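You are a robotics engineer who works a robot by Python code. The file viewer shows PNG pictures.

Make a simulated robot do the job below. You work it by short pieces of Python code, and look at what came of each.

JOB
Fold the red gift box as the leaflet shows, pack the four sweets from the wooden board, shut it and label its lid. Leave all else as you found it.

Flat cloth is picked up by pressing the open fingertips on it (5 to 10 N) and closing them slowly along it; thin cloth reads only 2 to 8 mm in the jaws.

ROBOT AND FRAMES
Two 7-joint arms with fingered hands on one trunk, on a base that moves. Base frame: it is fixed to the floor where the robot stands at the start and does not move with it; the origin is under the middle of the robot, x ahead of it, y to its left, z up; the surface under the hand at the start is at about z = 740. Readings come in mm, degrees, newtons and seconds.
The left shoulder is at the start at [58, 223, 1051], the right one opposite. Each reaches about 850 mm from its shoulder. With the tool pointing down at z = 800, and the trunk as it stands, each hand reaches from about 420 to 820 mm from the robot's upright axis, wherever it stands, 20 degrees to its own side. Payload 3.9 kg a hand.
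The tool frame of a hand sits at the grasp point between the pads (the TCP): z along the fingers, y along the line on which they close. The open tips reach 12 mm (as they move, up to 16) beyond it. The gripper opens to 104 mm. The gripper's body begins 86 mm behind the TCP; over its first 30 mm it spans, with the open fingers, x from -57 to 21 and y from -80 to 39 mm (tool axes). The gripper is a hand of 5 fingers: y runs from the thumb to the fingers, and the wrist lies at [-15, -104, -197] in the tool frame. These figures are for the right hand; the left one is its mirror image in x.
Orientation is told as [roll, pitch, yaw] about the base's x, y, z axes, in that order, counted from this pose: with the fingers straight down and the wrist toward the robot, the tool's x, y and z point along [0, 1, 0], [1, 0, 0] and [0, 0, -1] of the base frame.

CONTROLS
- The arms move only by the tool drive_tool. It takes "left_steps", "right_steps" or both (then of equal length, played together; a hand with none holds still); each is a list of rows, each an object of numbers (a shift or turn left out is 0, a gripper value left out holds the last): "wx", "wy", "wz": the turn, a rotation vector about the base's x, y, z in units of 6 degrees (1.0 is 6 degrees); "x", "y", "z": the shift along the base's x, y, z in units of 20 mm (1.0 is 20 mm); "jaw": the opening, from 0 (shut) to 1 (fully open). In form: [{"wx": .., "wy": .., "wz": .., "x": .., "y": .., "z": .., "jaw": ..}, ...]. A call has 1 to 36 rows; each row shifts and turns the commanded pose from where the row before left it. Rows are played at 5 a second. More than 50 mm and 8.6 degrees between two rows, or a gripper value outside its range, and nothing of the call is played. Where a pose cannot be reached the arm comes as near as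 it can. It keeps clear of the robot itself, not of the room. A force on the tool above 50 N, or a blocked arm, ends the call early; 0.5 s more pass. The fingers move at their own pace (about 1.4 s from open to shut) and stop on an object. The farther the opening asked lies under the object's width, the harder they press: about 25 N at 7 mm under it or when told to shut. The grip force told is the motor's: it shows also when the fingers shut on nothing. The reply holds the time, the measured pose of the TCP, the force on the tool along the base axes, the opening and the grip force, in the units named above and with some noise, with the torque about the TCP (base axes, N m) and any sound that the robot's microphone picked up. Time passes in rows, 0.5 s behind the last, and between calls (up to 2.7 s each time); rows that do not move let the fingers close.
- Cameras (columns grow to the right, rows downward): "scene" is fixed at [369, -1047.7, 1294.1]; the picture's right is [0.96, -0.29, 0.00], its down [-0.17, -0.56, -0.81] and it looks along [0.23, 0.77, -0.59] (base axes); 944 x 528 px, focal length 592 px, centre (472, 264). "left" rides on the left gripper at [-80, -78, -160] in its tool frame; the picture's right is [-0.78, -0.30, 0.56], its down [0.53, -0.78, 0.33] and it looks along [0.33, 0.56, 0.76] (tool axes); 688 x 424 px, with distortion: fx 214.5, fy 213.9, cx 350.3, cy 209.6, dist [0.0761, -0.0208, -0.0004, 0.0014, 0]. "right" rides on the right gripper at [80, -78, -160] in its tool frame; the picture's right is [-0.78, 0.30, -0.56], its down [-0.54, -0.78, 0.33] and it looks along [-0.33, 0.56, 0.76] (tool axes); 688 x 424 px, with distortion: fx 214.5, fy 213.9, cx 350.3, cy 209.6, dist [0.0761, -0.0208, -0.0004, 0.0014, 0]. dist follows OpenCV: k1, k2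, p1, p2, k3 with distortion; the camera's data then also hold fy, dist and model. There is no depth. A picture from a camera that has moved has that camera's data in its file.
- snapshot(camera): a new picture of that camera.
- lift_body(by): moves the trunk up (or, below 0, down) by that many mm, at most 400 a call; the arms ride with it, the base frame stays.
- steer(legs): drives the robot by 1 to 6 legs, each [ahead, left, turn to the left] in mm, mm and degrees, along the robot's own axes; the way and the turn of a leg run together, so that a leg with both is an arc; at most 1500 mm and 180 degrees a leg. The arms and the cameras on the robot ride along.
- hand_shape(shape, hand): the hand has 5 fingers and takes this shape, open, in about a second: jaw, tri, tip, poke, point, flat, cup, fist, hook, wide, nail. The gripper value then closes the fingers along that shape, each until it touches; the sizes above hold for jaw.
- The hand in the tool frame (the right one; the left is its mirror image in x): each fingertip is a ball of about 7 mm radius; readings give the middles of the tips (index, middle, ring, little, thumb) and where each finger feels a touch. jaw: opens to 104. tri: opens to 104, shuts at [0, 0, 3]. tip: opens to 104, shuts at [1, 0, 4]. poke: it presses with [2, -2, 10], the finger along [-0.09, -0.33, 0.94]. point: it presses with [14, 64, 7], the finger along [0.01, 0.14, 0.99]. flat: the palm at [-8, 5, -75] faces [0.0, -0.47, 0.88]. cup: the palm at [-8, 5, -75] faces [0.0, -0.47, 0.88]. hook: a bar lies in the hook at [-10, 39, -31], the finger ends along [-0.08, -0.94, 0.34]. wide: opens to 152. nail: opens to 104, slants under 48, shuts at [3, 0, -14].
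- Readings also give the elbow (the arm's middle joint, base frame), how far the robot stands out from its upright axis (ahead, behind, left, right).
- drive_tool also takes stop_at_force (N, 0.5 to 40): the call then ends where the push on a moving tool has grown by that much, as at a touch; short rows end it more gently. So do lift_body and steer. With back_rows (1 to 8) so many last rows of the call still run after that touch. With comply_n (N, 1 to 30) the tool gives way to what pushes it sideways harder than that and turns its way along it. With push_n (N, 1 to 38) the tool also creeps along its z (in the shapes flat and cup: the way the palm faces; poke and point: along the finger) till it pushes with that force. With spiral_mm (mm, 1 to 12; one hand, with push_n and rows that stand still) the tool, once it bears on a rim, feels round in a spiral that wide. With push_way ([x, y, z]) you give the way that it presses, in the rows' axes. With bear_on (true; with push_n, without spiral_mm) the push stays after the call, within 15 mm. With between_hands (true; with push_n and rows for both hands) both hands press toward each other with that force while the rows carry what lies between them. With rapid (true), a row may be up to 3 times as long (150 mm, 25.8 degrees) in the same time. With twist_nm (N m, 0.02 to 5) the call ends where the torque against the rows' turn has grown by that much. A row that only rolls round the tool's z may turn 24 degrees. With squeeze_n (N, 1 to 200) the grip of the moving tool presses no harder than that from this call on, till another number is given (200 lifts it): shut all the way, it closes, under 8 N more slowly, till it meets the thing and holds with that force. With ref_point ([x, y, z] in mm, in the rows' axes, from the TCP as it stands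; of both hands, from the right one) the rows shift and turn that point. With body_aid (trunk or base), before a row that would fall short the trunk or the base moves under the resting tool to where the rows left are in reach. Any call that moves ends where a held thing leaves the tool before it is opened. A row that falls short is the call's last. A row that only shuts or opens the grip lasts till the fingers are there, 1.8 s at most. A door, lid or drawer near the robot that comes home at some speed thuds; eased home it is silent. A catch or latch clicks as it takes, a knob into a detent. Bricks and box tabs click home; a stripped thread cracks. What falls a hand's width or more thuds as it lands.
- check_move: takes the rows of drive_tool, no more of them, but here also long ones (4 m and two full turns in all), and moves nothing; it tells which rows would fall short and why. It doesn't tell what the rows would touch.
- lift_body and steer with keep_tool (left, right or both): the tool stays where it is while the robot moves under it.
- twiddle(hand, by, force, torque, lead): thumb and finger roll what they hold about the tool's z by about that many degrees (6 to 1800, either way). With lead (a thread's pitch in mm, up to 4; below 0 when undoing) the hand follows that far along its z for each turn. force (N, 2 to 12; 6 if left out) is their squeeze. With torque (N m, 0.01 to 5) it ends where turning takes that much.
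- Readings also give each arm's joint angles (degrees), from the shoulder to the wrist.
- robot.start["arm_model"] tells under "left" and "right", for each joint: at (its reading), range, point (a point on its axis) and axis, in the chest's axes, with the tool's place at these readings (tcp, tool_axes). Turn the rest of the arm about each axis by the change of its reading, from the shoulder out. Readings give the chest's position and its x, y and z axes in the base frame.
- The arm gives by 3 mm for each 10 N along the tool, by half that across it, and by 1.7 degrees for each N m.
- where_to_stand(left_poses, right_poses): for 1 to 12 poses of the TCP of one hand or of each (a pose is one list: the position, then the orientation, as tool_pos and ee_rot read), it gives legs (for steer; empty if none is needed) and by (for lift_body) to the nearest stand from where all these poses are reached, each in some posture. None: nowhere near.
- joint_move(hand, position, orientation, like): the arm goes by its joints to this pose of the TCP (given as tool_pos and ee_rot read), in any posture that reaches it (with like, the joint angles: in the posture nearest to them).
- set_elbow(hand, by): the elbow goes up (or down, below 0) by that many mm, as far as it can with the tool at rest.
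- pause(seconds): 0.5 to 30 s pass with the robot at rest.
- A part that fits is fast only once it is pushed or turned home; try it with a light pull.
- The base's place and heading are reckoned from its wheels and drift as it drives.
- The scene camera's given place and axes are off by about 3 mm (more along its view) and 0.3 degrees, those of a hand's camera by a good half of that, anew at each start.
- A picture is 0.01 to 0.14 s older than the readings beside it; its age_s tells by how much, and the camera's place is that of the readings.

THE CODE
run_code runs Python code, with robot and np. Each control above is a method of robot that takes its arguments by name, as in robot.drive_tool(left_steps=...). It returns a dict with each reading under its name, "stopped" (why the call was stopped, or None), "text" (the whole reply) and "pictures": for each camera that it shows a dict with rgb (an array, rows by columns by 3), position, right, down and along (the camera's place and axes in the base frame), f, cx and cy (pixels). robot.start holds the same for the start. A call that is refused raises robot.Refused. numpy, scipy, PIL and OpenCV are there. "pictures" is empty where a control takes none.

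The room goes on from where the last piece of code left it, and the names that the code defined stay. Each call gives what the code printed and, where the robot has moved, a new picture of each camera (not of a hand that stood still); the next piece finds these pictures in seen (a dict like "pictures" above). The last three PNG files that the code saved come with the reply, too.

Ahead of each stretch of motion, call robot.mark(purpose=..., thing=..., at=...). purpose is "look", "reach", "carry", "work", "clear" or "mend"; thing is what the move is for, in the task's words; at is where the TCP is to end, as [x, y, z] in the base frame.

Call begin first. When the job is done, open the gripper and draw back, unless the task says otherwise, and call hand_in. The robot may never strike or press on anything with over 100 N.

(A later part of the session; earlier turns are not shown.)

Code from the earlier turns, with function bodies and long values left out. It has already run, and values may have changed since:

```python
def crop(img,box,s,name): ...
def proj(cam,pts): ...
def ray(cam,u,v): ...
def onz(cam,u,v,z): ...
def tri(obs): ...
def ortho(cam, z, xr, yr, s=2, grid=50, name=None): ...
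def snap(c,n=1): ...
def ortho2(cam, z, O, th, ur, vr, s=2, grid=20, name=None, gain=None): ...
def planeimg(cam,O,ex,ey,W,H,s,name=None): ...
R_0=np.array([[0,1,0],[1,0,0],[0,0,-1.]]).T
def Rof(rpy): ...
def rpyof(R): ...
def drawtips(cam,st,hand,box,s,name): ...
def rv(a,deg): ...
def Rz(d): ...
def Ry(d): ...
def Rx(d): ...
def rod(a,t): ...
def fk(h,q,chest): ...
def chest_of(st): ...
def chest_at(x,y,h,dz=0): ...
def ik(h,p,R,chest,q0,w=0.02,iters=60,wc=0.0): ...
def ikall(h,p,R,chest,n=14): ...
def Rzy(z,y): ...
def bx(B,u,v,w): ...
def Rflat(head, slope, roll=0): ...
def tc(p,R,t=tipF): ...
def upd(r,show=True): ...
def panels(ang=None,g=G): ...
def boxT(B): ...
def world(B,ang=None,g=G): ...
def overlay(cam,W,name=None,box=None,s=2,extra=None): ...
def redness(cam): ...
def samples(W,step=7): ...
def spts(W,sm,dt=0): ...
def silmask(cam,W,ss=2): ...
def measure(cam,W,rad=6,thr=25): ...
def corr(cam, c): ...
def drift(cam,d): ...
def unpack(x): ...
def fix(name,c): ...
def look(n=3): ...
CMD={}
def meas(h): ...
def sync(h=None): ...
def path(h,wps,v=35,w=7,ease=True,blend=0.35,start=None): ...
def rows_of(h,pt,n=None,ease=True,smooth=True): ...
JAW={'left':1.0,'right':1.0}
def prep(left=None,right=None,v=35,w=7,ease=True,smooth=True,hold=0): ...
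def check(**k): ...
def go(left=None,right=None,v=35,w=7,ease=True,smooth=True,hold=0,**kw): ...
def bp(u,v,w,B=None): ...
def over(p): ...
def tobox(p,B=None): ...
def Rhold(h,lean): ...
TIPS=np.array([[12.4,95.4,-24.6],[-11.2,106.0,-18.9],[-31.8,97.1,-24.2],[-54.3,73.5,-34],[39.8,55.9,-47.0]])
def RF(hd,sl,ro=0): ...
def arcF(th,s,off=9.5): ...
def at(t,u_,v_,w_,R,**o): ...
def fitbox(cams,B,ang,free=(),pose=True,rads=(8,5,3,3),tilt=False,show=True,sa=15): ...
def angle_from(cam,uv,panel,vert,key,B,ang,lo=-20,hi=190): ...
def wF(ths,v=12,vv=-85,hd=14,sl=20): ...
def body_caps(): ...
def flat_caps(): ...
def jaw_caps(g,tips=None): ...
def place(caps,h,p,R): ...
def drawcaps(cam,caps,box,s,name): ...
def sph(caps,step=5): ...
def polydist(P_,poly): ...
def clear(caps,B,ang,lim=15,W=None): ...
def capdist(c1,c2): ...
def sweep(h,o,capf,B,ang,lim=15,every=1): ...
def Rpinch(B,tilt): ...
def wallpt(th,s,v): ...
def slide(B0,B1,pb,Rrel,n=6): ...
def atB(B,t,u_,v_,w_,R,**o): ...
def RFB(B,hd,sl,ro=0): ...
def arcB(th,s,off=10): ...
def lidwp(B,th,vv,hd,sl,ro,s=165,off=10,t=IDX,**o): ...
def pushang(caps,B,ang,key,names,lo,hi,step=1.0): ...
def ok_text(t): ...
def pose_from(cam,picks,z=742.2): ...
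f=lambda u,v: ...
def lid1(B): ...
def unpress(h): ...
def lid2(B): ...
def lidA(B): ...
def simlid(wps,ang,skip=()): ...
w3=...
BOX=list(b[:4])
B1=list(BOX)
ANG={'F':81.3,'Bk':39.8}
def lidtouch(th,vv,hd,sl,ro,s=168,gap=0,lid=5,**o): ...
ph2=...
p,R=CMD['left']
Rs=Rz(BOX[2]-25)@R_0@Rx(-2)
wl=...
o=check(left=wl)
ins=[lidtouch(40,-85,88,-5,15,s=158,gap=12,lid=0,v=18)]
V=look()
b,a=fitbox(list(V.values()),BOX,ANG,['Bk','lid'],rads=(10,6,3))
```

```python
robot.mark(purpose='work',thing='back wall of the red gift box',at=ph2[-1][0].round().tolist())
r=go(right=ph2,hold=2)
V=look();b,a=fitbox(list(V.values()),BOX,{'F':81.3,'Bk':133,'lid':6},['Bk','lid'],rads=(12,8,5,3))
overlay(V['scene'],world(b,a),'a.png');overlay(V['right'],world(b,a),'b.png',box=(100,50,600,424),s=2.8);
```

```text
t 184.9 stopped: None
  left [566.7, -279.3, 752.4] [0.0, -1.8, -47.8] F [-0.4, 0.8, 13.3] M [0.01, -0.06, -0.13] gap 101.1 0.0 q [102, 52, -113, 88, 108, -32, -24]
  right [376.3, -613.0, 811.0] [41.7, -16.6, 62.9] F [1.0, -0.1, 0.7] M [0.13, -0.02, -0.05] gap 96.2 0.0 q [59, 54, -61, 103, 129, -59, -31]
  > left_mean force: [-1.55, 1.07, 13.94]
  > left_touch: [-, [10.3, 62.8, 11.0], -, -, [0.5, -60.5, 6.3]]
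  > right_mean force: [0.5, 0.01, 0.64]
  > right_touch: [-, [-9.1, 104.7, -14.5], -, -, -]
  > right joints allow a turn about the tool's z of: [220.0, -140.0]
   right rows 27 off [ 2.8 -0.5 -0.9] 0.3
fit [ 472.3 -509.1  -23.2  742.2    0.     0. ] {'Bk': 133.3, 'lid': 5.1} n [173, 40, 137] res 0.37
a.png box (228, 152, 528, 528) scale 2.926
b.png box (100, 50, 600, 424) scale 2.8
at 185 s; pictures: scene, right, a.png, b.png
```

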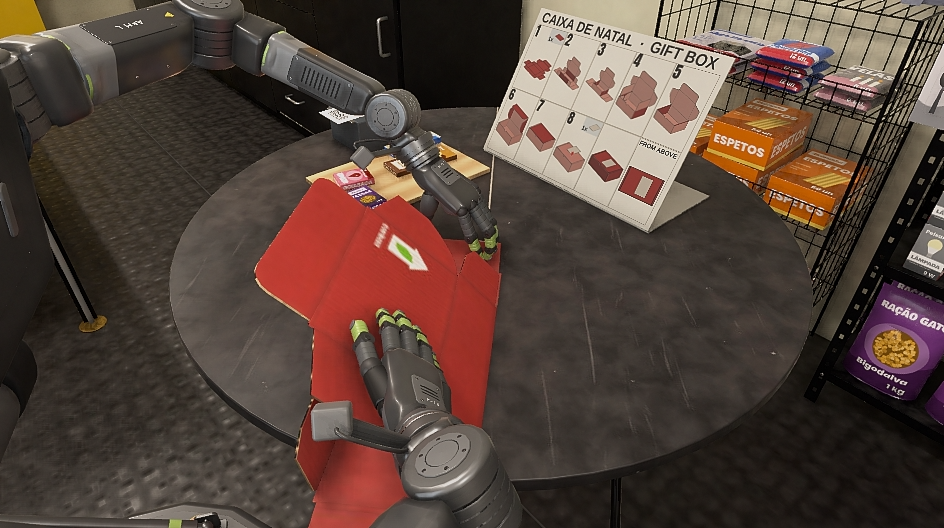

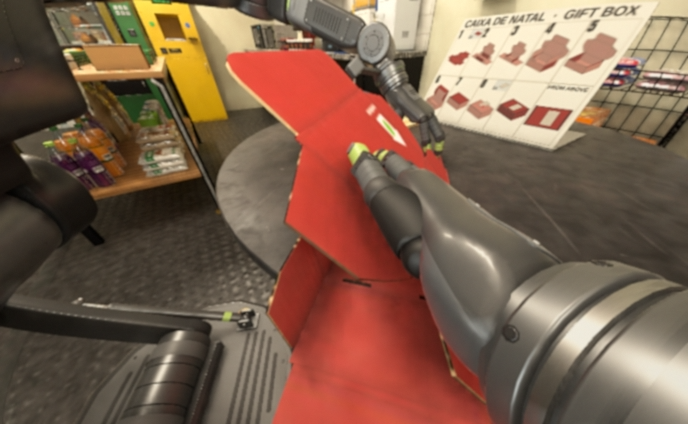

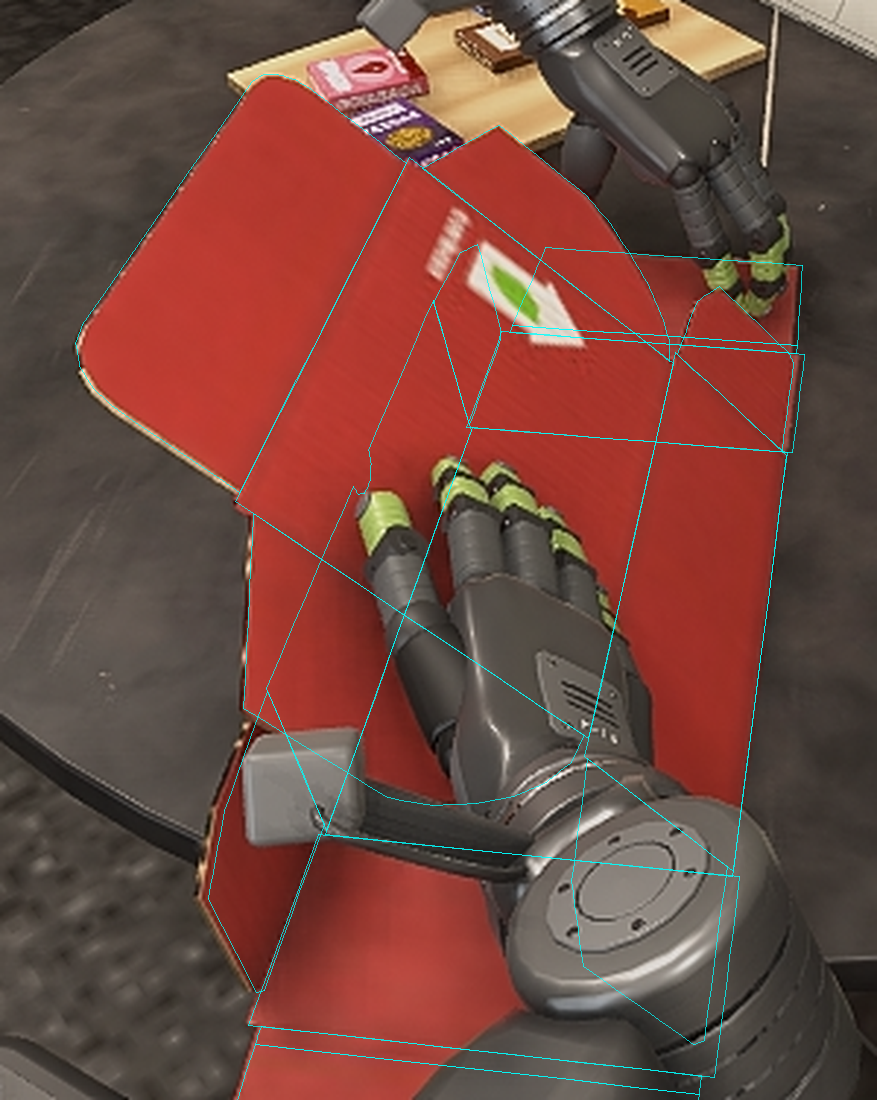

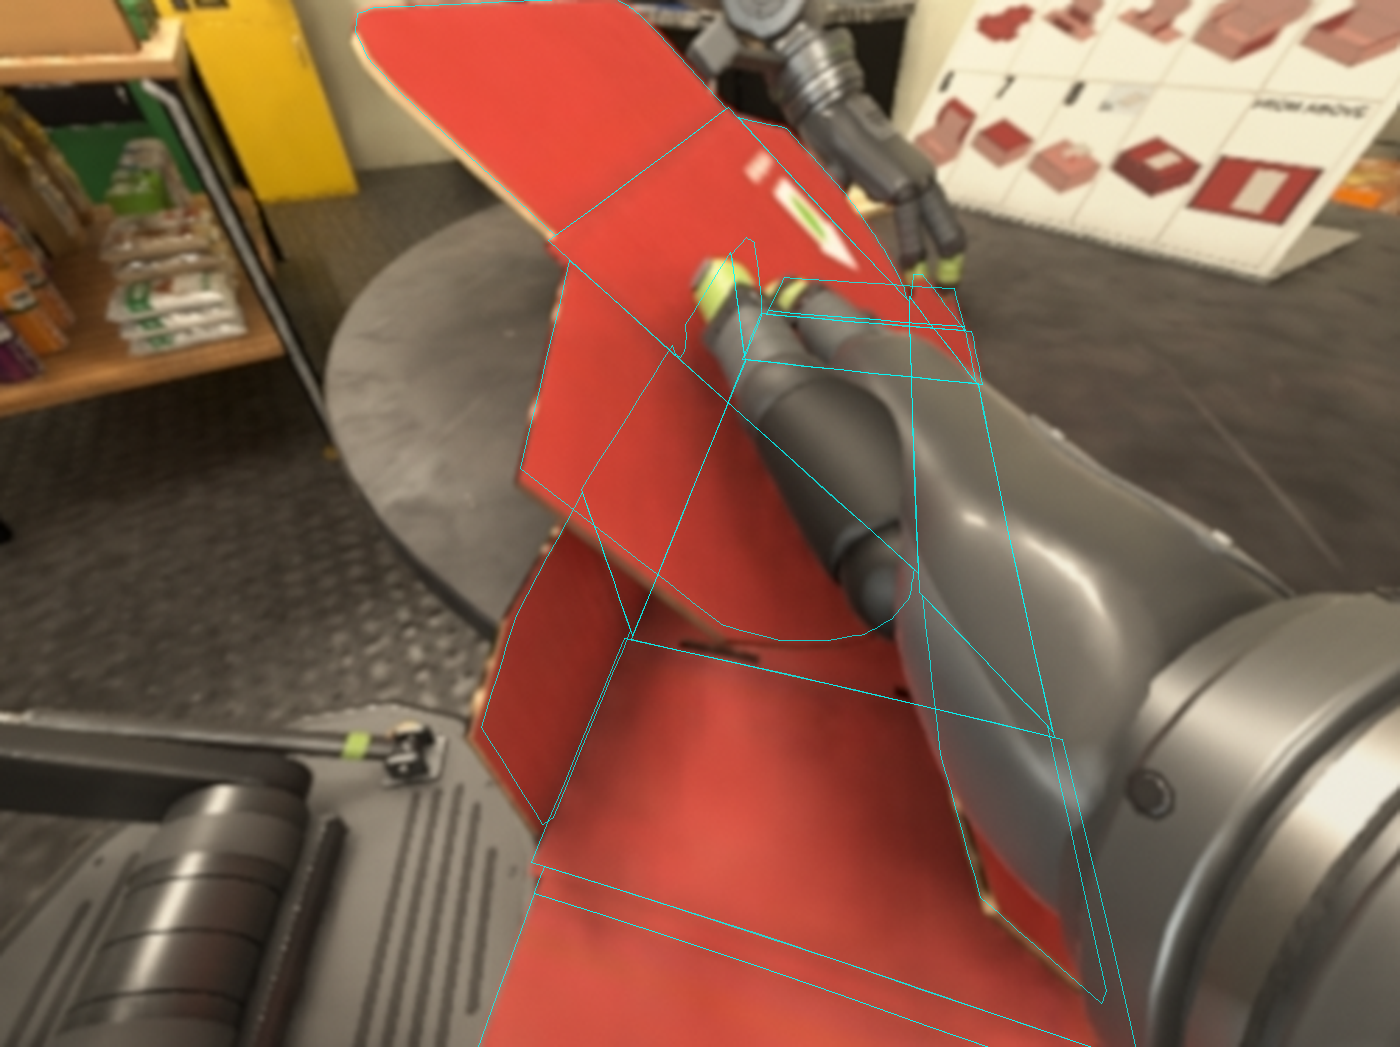

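```python
BOX=list(b[:4]);B1=list(BOX)
wp=[lidtouch(143,-50,104,6,34,v=7)]
r=go(right=wp,hold=2)
r=upd(robot.pause(seconds=5))
V=look();b,a=fitbox(list(V.values()),BOX,{'F':81.3,'Bk':139,'lid':9},['Bk','lid'],rads=(12,8,5,3))
overlay(V['scene'],world(b,a),'a.png');
```

```text
143 off 5.0 lid M [-36. -35.  90.] {'lid': (-1, 'M')}
t 186.5 stopped: None
  left [566.7, -279.3, 752.6] [0.0, -1.9, -47.8] F [-0.3, 0.4, 14.9] M [-0.03, -0.12, -0.17] gap 101.6 0.0 q [102, 52, -113, 88, 108, -32, -24]
  right [366.6, -607.7, 792.5] [35.2, -17.5, 64.3] F [2.0, 0.1, 2.3] M [0.2, -0.12, -0.1] gap 96.2 0.0 q [57, 56, -61, 107, 124, -54, -33]
  > left_mean force: [-0.47, 0.62, 13.35]
  > left_touch: [-, [9.5, 62.2, 12.5], -, -, [0.4, -59.8, 7.1]]
  > right_mean force: [1.4, -0.74, 2.89]
  > right_touch: [-, [-11.2, 104.9, -14.8], [-32.5, 95.8, -17.6], -, -]
  > right joints allow a turn about the tool's z of: [220.0, -150.0]
   right rows 7 off [ 1.7 -0.  -0.3] 0.8
t 191.5 stopped: None
  left [566.8, -279.2, 752.7] [0.0, -1.9, -47.8] F [-1.6, 0.1, 13.3] M [-0.12, -0.18, -0.12] gap 96.3 0.1 q [102, 52, -112, 87, 108, -32, -24]
  right [367.3, -608.1, 793.4] [35.4, -17.5, 64.4] F [1.6, -0.1, 1.9] M [0.15, -0.05, -0.11] gap 96.2 0.0 q [57, 56, -61, 107, 124, -54, -33]
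  > left_mean force: [-1.19, 0.45, 13.5]
  > left_touch: [-, [9.6, 62.3, 12.1], -, -, [-2.1, -62.5, 6.6]]
  > right_mean force: [1.11, -0.4, 2.05]
  > right_touch: [-, [-10.5, 104.8, -15.1], -, -, -]
fit [ 471.5 -511.4  -23.3  742.2    0.     0. ] {'Bk': 138.1, 'lid': 10.1} n [198, 127, 133] res 0.5
a.png box (209, 176, 528, 528) scale 3.125
at 193 s; pictures: scene, right, left, a.png
```

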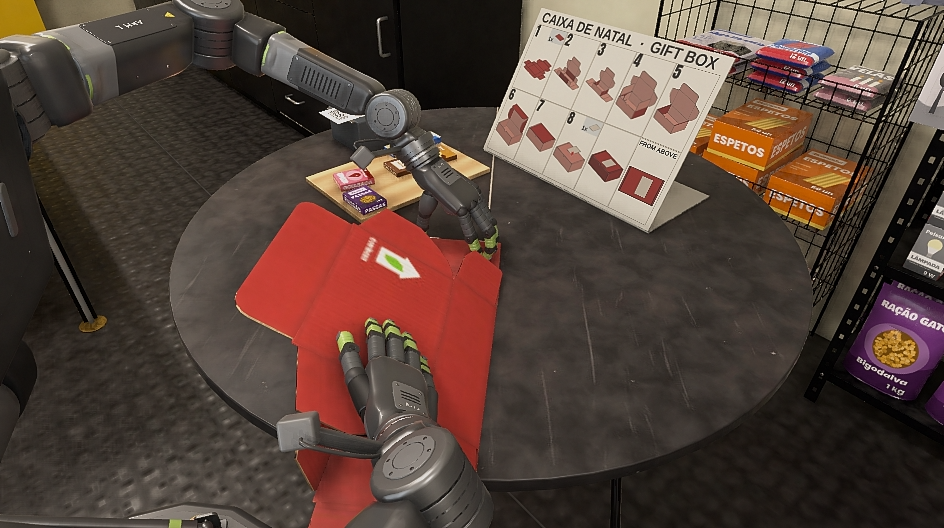

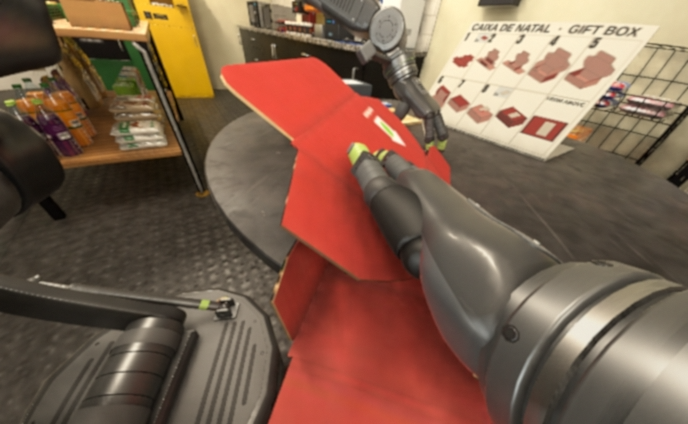

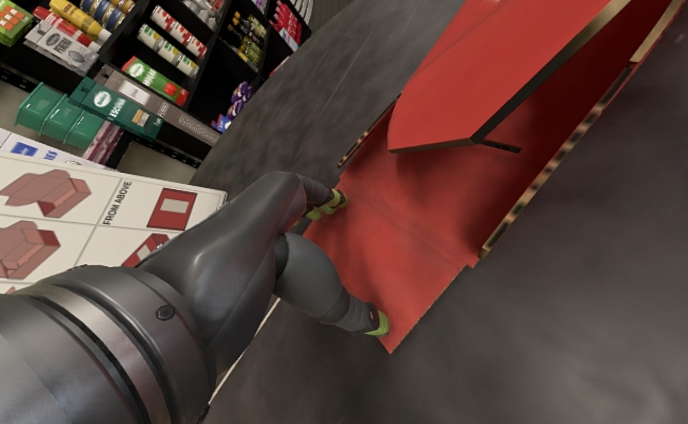

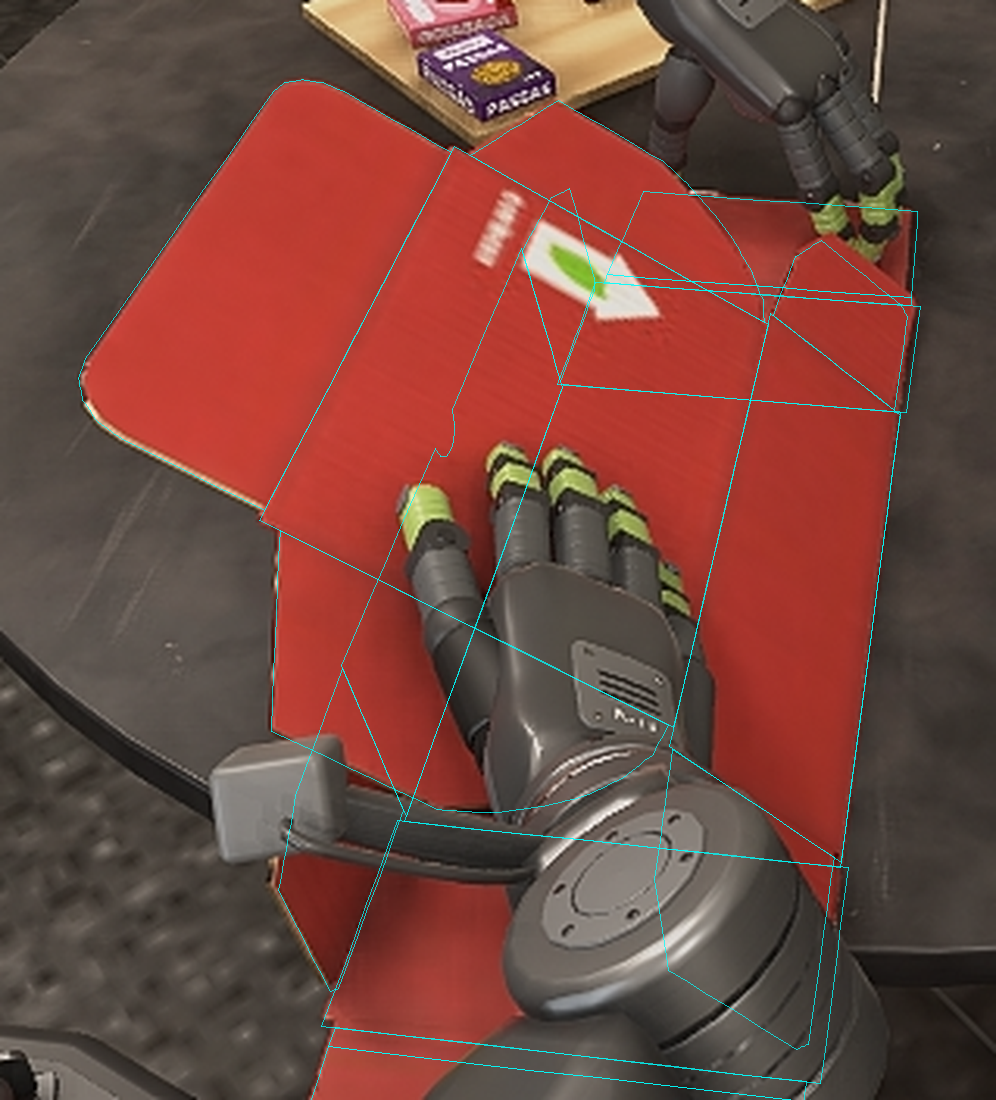

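```python
BOX=list(b[:4]);B1=list(BOX)
wp=[lidtouch(125,-55,104,4,46,v=18,w=6),lidtouch(108,-62,104,2,54,v=18,w=6),lidtouch(90,-75,101,0,50,lid=2,v=18,w=6),lidtouch(75,-90,97,-2,36,s=160,lid=0,v=15,w=6),lidtouch(60,-120,94,-2,22,s=150,lid=0,v=15,w=6)]
robot.mark(purpose='clear',thing='back wall of the red gift box',at=wp[-1][0].round().tolist())
r=go(right=wp,hold=2)
V=look();b,a=fitbox(list(V.values()),BOX,{'F':81.3,'Bk':74,'lid':0},['F','Bk','lid','dR','eBR','eFR'],rads=(14,9,5,3))
overlay(V['scene'],world(b,a),'a.png');overlay(V['right'],world(b,a),'b.png',box=(100,0,600,424),s=2.6);
```

```text
125 off 3.0 lid M [ -2. -41. 121.] {'lid': (-1, 'M'), 'dR': (12, 'T')}
108 off 2.0 lid I [ 28. -62. 159.] {'lid': (0, 'I'), 'dR': (5, 'T')}
90 off 14.0 dR T [  85. -123.  189.] {'lid': (4, 'T'), 'dR': (-1, 'T')}
75 off 29.0 dR T [ 132. -138.  161.] {'dR': (-1, 'T')}
60 off 34.0 dR T [ 161. -167.  122.] {'dR': (0, 'T')}
t 198.3 stopped: None
  left [567.0, -279.7, 752.8] [-0.2, -1.8, -47.7] F [-0.8, -0.9, 14.3] M [0.12, 0.1, -0.08] gap 94.2 0.1 q [102, 52, -113, 87, 108, -32, -24]
  right [559.7, -756.2, 784.2] [25.2, -28.1, 58.9] F [0.1, -0.4, 0.4] M [-0.03, 0.0, 0.02] gap 96.2 0.0 q [65, 44, -51, 54, 132, -77, -66]
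  > left_mean force: [-2.56, -0.31, 14.16]
  > left_touch: [-, [9.9, 61.9, 10.9], -, -, [-3.1, -64.8, 7.2]]
  > right_mean force: [0.0, 0.02, -0.05]
  > right joints allow a turn about the tool's z of: [200.0, -30.0]
   right rows 21 off [ 3.7 -0.5 -1.8] 0.3
fit [ 471.5 -508.4  -23.2  742.2    0.     0. ] {'F': 79.8, 'Bk': 76.3, 'lid': 1.4, 'dR': 1.6, 'eBR': -0.3, 'eFR': -0.5} n [212, 73, 220] res 0.57
a.png box (264, 94, 590, 528) scale 2.535
b.png box (100, 0, 600, 424) scale 2.6
at 200 s; pictures: scene, right, a.png, b.png
```

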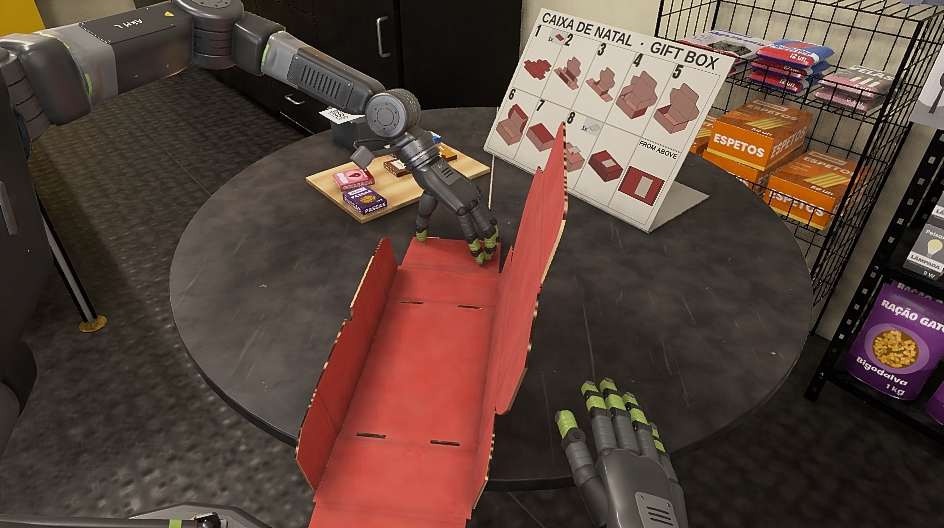

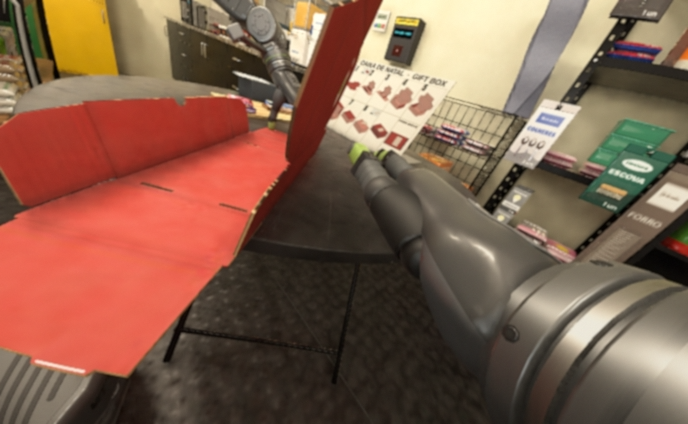

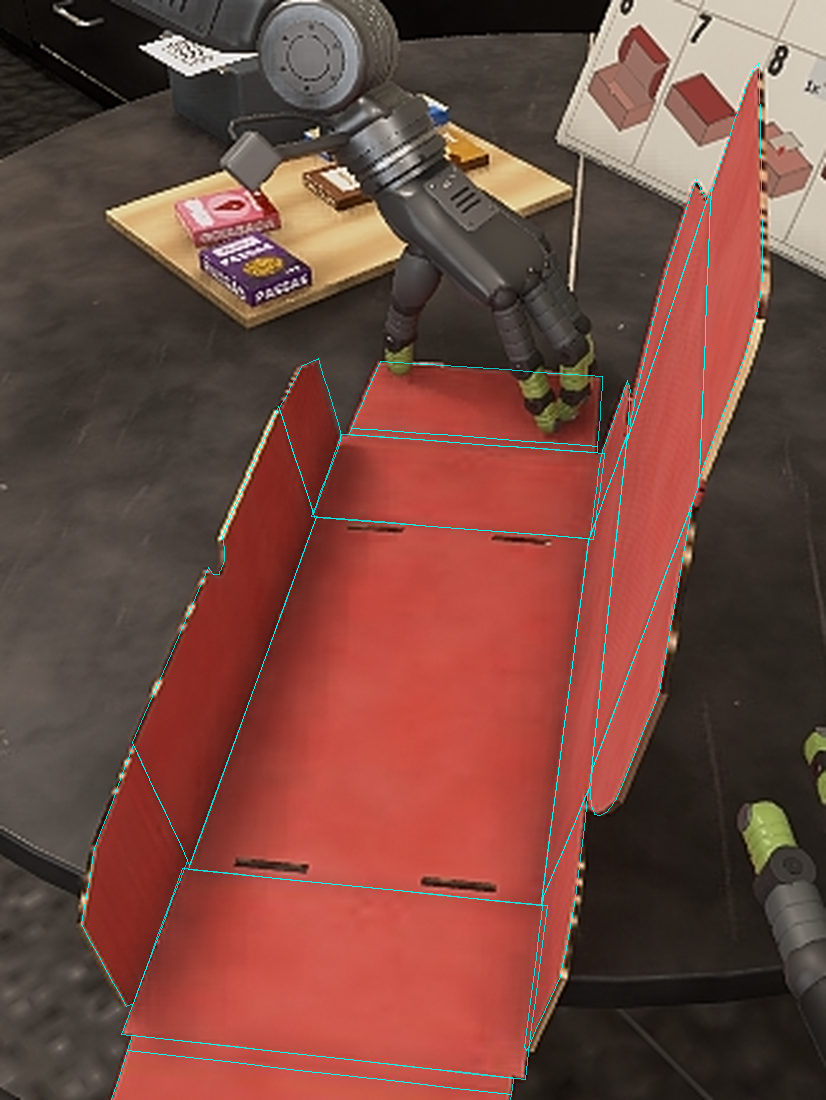

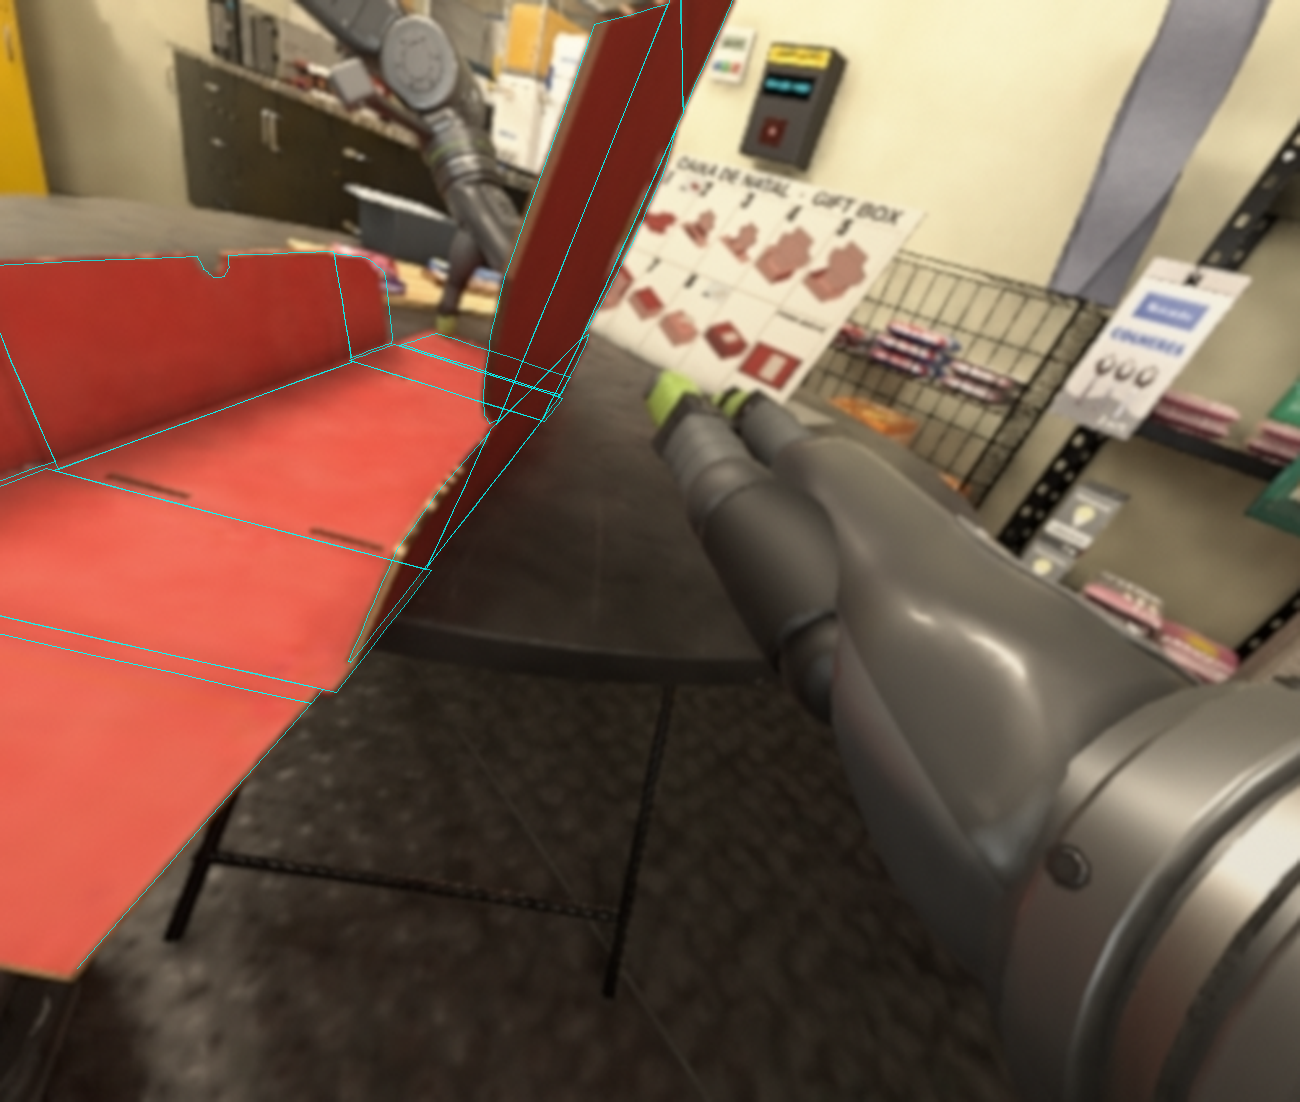

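```python
BOX=list(b[:4]);B1=list(BOX);ANG={'F':80,'Bk':76.3,'lid':1.4}
def earwp(h,ear,phi,ang,hd,sl,ro,fing,rad=56,hs=32,gap=0,capf=None,tips=None,verbose=True,**o):
    """hand pose whose nearest point just touches the ear at angle phi; finger 'fing' aims at radius rad, height hs"""
    a=dict(ang);a[ear]=phi;_,fr=panels(a);R_,t_=boxT(BOX);Rf_,tf=fr[ear];k=(1 if ear[2]=='L' else -1)*(1 if ear[1]=='B' else -1)
    c=R_@(tf+Rf_@np.array([rad,-k*hs,0]))+t_;nrm=-(R_@Rf_[:,2]);W=world(BOX,a);m=np.array([-1,1,1.]) if h=='left' else np.ones(3)
    R=RFB(BOX,hd,sl,ro);t=(TIPS if tips is None else tips)[fing]*m;caps=(capf or flat_caps)()
    for off in np.arange(45,-10,-1.):
        p=c+off*nrm-R@t;P_,Rr,N=sph(place(caps,h,p,R));d=polydist(P_,W[ear])-Rr-1.3
        if d.min()<=gap: break
    j=d.argmin()
    if verbose:
        loc=Rf_.T@(R_.T@(P_[j]-t_)-tf);print(ear,phi,'off',off,N[j],'r,h',loc[:2].round(),{k:v for k,v in clear(place(caps,h,p,R),BOX,a,12,W).items() if k!=ear})
    return (p,R,o)
A0=dict(ANG)
print('back first')
eb=[earwp('right','eBR',0,A0,97,10,0,0,gap=8,rad=58,v=22,w=5),earwp('right','eBR',25,{**A0,'Bk':88},97,10,0,0,v=9),earwp('right','eBR',50,{**A0,'Bk':88},95,10,0,0,v=11),earwp('right','eBR',75,{**A0,'Bk':86},88,10,0,1,rad=48,v=12),earwp('right','eBR',100,{**A0,'Bk':80},80,10,0,1,v=12),earwp('right','eBR',120,{**A0,'Bk':74},72,10,0,1,v=12),earwp('right','eBR',138,{**A0,'Bk':70},66,10,0,1,v=10)]
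A1={**A0,'eBR':80}
ef=[earwp('right','eFR',0,A1,88,10,-55,1,gap=8,rad=56,hs=52,v=30,w=8),earwp('right','eFR',25,{**A1,'F':88},88,10,-55,1,hs=52,v=9),earwp('right','eFR',50,{**A1,'F':88},90,10,-55,1,hs=52,v=11),earwp('right','eFR',75,{**A1,'F':86},92,10,-55,1,hs=50,v=12),earwp('right','eFR',100,{**A1,'F':80},96,10,-55,1,hs=48,v=12),earwp('right','eFR',120,{**A1,'F':76},100,10,-55,1,hs=48,v=12),earwp('right','eFR',138,{**A1,'F':72},102,10,-55,1,hs=48,v=10)]
o=prep(right=[w[:2] for w in eb+ef],v=48,w=8);print(len(o['right'][0]),robot.check_move(right_steps=o['right'][0][:36])['text'])
print('front first')
ef2=[earwp('right','eFR',0,A0,86,10,0,3,gap=8,rad=60,v=30,w=8),earwp('right','eFR',25,{**A0,'F':88},86,10,0,3,rad=62,v=9),earwp('right','eFR',50,{**A0,'F':88},88,10,0,2,rad=52,v=11),earwp('right','eFR',75,{**A0,'F':86},92,10,0,1,rad=52,v=12),earwp('right','eFR',100,{**A0,'F':80},98,10,0,1,v=12),earwp('right','eFR',120,{**A0,'F':76},104,10,0,1,rad=62,v=12),earwp('right','eFR',138,{**A0,'F':72},106,10,0,0,rad=48,v=10)]
o=prep(right=[w[:2] for w in ef2+eb],v=48,w=8);print(len(o['right'][0]),robot.check_move(right_steps=o['right'][0][:36])['text'])
```

```text
back first
eBR 0 off 18.0 I r,h [58. 32.] {}
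eBR 25 off 9.0 I r,h [56. 32.] {}
eBR 50 off 10.0 I r,h [56. 32.] {}
eBR 75 off 9.0 M r,h [48. 32.] {}
eBR 100 off 9.0 M r,h [56. 32.] {}
eBR 120 off 9.0 M r,h [56. 32.] {}
eBR 138 off 9.0 M r,h [56. 32.] {}
eFR 0 off 32.0 R r,h [ 64. -68.] {}
eFR 25 off 15.0 R r,h [ 68. -70.] {}
eFR 50 off 10.0 R r,h [ 70. -70.] {'iR': (12, 'T')}
eFR 75 off 10.0 M r,h [ 56. -50.] {}
eFR 100 off 10.0 M r,h [ 56. -48.] {}
eFR 120 off 9.0 M r,h [ 56. -48.] {}
eFR 138 off 10.0 M r,h [ 56. -48.] {}
21 every row is in reach
right fingertips at the last pose, as now bent (base frame): [[378.0, -580.0, 786.0], [393.0, -568.0, 801.0], [404.0, -576.0, 821.0], [414.0, -602.0, 841.0], [351.0, -623.0, 771.0]]
front first
eFR 0 off 17.0 L r,h [ 60. -32.] {}
eFR 25 off 10.0 L r,h [ 62. -32.] {}
eFR 50 off 10.0 R r,h [ 52. -32.] {}
eFR 75 off 10.0 M r,h [ 52. -32.] {}
eFR 100 off 10.0 M r,h [ 56. -32.] {}
eFR 120 off 10.0 M r,h [ 62. -32.] {}
eFR 138 off 9.0 I r,h [ 48. -32.] {}
22 every row is in reach
right fingertips at the last pose, as now bent (base frame): [[460.0, -597.0, 789.0], [483.0, -605.0, 787.0], [492.0, -628.0, 789.0], [486.0, -662.0, 790.0], [408.0, -606.0, 798.0]]
at 203 s; pictures: scene
```

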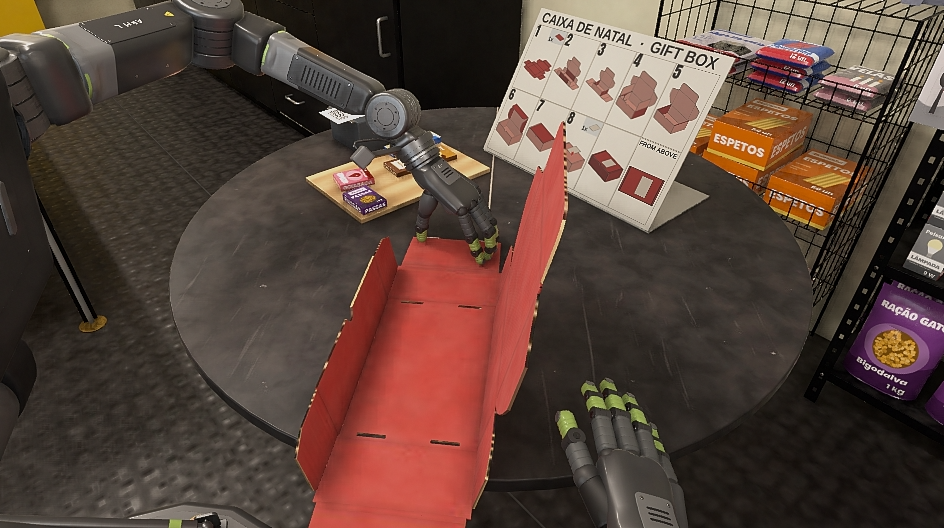

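```python
import inspect
cams=look()
from PIL import Image
for k in cams:
    Image.fromarray(cams[k]['rgb']).resize((cams[k]['rgb'].shape[1]*2,cams[k]['rgb'].shape[0]*2),Image.LANCZOS).save(f'{k}.png')
```

```text
at 207 s; pictures: scene.png, left.png, right.png
```

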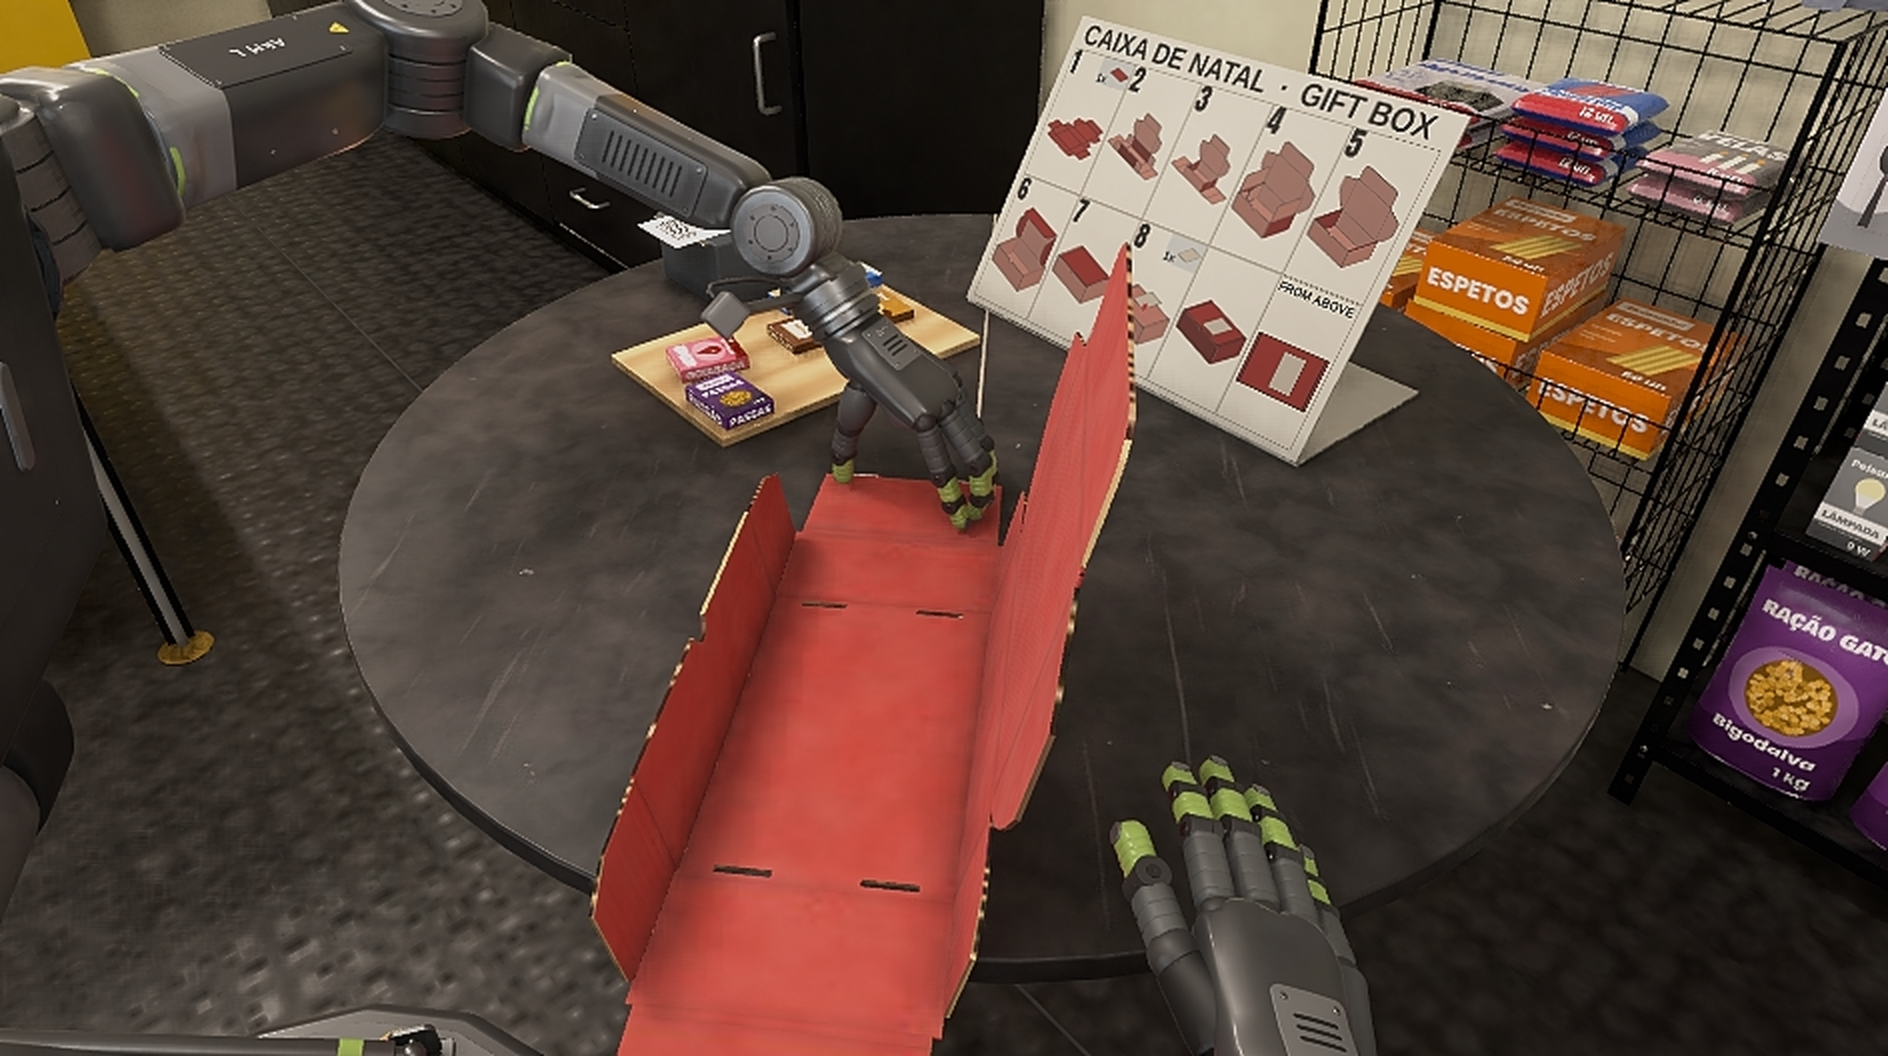

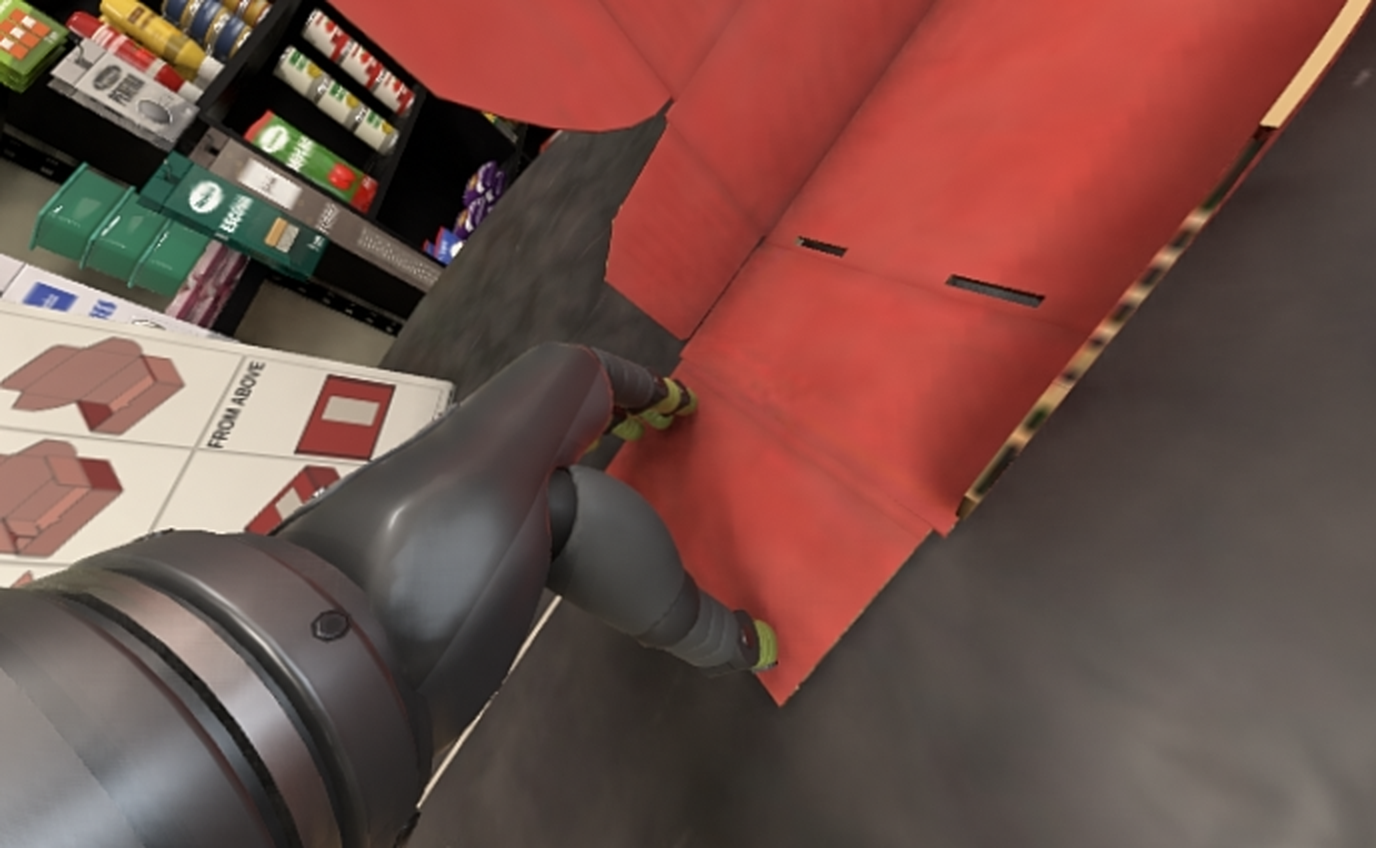

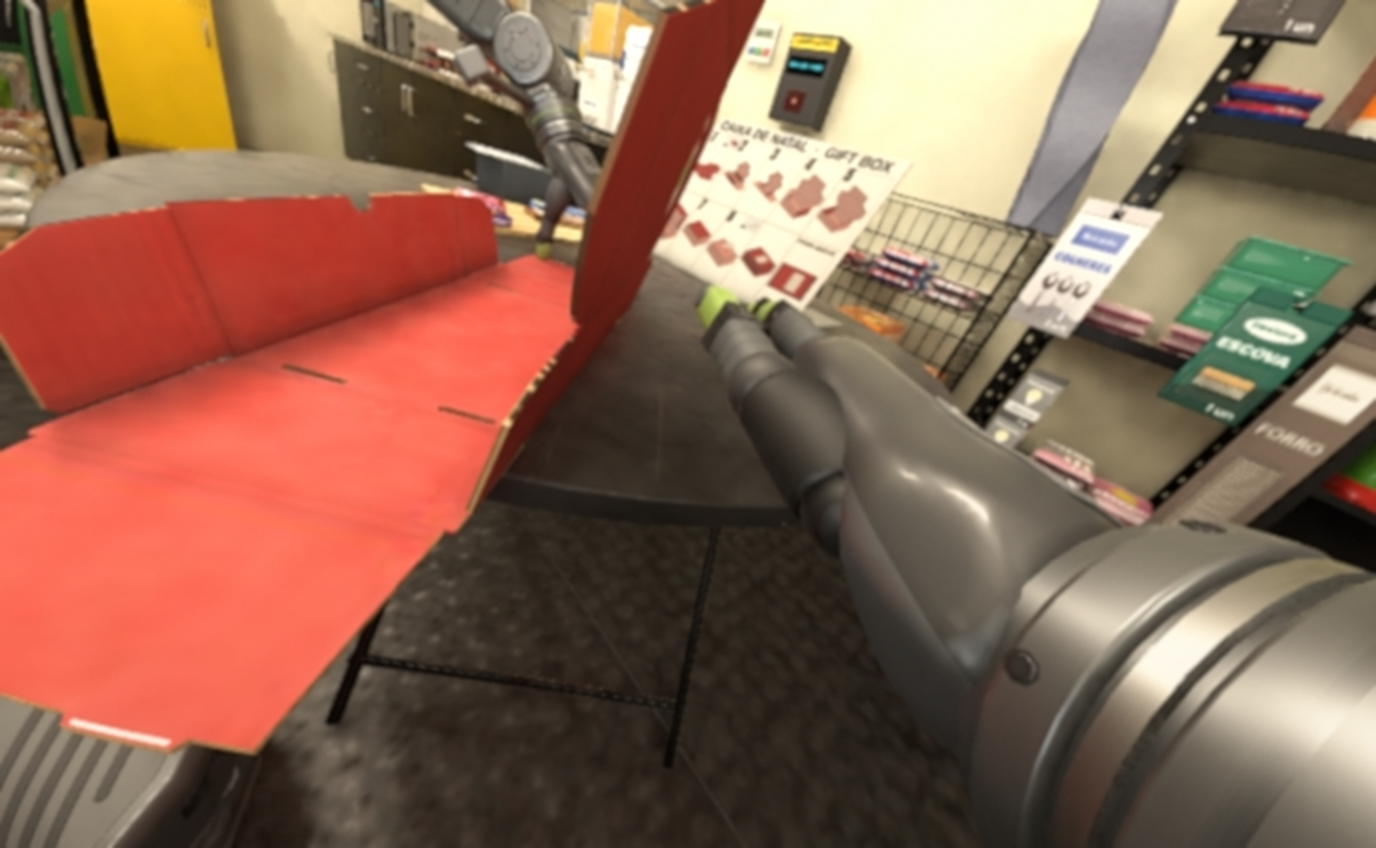

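```python
print(TIPS)
def showwp(L):
    for p,R,o in L: print(tobox(p,BOX).round(),np.round(rpyof(R)),'mid',tobox(p+R@TIPS[1],BOX).round() if not isinstance(TIPS,dict) else '',o)
for nm in ['eb','ef','ef2']:
    print(nm); 
    try: showwp(globals()[nm])
    except Exception as e: print(e)
```

```text
[[ 12.4  95.4 -24.6]
 [-11.2 106.  -18.9]
 [-31.8  97.1 -24.2]
 [-54.3  73.5 -34. ]
 [ 39.8  55.9 -47. ]]
eb
[ 126. -260.  -27.] [ -0. -18.  74.] mid [ 125. -164.   24.] {'v': 22, 'w': 5}
[  86. -256.  -21.] [ -0. -18.  74.] mid [  86. -161.   30.] {'v': 9}
[  63. -246.  -21.] [  0. -18.  72.] mid [  65. -151.   30.] {'v': 11}
[  22. -236.  -17.] [  0. -18.  65.] mid [  37. -142.   34.] {'v': 12}
[   1. -211.  -10.] [  0. -18.  57.] mid [  28. -120.   41.] {'v': 12}
[  -4. -187.   -6.] [  0. -18.  49.] mid [  36. -101.   45.] {'v': 12}
[  -1. -167.   -7.] [ -0. -18.  43.] mid [ 48. -85.  44.] {'v': 10}
ef
[ -74. -270.   13.] [-54.  -6.  88.] mid [-119. -177.   45.] {'v': 30, 'w': 8}
[ -25. -271.   20.] [-54.  -6.  88.] mid [ -70. -178.   52.] {'v': 9}
[   4. -256.   20.] [-54.  -6.  90.] mid [ -44. -164.   52.] {'v': 11}
[  21. -235.   21.] [-54.  -6.  92.] mid [ -30. -145.   53.] {'v': 12}
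[  27. -207.   24.] [-54.  -6.  96.] mid [ -31. -121.   56.] {'v': 12}
[  25. -182.   27.] [-54.  -6. 100.] mid [ -39. -101.   59.] {'v': 12}
[  16. -165.   27.] [-54.  -6. 102.] mid [-50. -86.  59.] {'v': 10}
ef2
[-159. -236.  -27.] [  0. -18.  63.] mid [-141. -142.   24.] {'v': 30, 'w': 8}
[-121. -237.  -23.] [  0. -18.  63.] mid [-103. -143.   28.] {'v': 9}
[ -81. -245.  -21.] [  0. -18.  65.] mid [ -66. -151.   30.] {'v': 11}
[ -41. -239.  -16.] [  0. -18.  69.] mid [ -33. -144.   34.] {'v': 12}
[ -26. -216.  -10.] [  0. -18.  75.] mid [ -28. -121.   41.] {'v': 12}
[ -17. -193.   -6.] [  0. -18.  81.] mid [-29. -98.  44.] {'v': 12}
[ -17. -168.  -11.] [  0. -18.  83.] mid [-32. -73.  40.] {'v': 10}
at 207 s; pictures: none, as the robot has not moved
```

```python
B_,A_=fitbox([cams['scene'],cams['left'],cams['right']],BOX,ANG,free=['F','Bk','lid'])
print(BOX,ANG,JAW)
print(tobox(CMD['right'][0],BOX),[tobox(CMD['right'][0]+CMD['right'][1]@t,BOX).round() for t in TIPS])
MIDt=TIPS[1]
tr=[atB(BOX,MIDt,160,-150,32,RFB(BOX,92,2),v=25,w=7)]
wp=tr+eb
o=check(right=wp)
sweep('right',o,lambda g:flat_caps(),BOX,ANG,lim=14,every=1)
```

```text
fit [ 471.5 -508.4  -23.2  742.2    0.     0. ] {'F': 79.7, 'Bk': 76.1, 'lid': 1.7} n [211, 71, 251] res 0.68
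[np.float64(471.46402198497105), np.float64(-508.4350106141208), np.float64(-23.197768036786268), 742.2] {'F': 80, 'Bk': 76.3, 'lid': 1.4} {'left': 1.0, 'right': 1.0}
[ 175.06367085 -193.99894971   42.9838067 ] [array([ 184., -123.,  112.]), array([ 205., -109.,  103.]), array([ 225., -118.,   96.]), array([ 246., -142.,   84.]), array([ 162., -170.,  122.])]
24 rows: every row is in reach
right fingertips at the last pose, as now bent (base frame): [[460.0, -598.0, 790.0], [483.0, -606.0, 787.0], [492.0, -629.0, 789.0], [486.0, -662.0, 790.0], [408.0, -606.0, 798.0]]
0 [175, -194, 43] {}
1 [171, -201, 31] {}
2 [165, -212, 12] {}
3 [159, -224, -8] {}
4 [151, -236, -25] {}
5 [140, -247, -29] {'eBR': (12, 'T')}
6 [127, -257, -27] {'eBR': (10, 'I')}
7 [118, -259, -26] {'eBR': (0, 'I')}
8 [109, -258, -25] {'eBR': (-9, 'I')}
9 [100, -257, -23] {'eBR': (-3, 'I')}
10 [91, -256, -22] {'eBR': (-5, 'M')}
11 [82, -254, -21] {'eBR': (-8, 'M')}
12 [72, -250, -21] {'eBR': (-1, 'R')}
13 [62, -246, -20] {'eBR': (-10, 'R')}
14 [51, -243, -19] {'eBR': (-2, 'R')}
15 [39, -240, -18] {'eBR': (-7, 'L')}
16 [28, -237, -17] {'eBR': (-6, 'L')}
17 [19, -231, -15] {'eBR': (1, 'L')}
18 [11, -223, -13] {'eBR': (7, 'L')}
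19 [4, -214, -11] {'eBR': (12, 'L')}
20 [0, -204, -9] {'eBR': (14, 'L')}
21 [-2, -193, -7] {'eBR': (13, 'L')}
22 [-3, -182, -7] {'eBR': (11, 'L')}
23 [-2, -173, -6] {'eBR': (9, 'L')}
24 [-1, -167, -7] {'Bk': (12, 'L'), 'eBR': (7, 'L')}
at 209 s; pictures: scene
```

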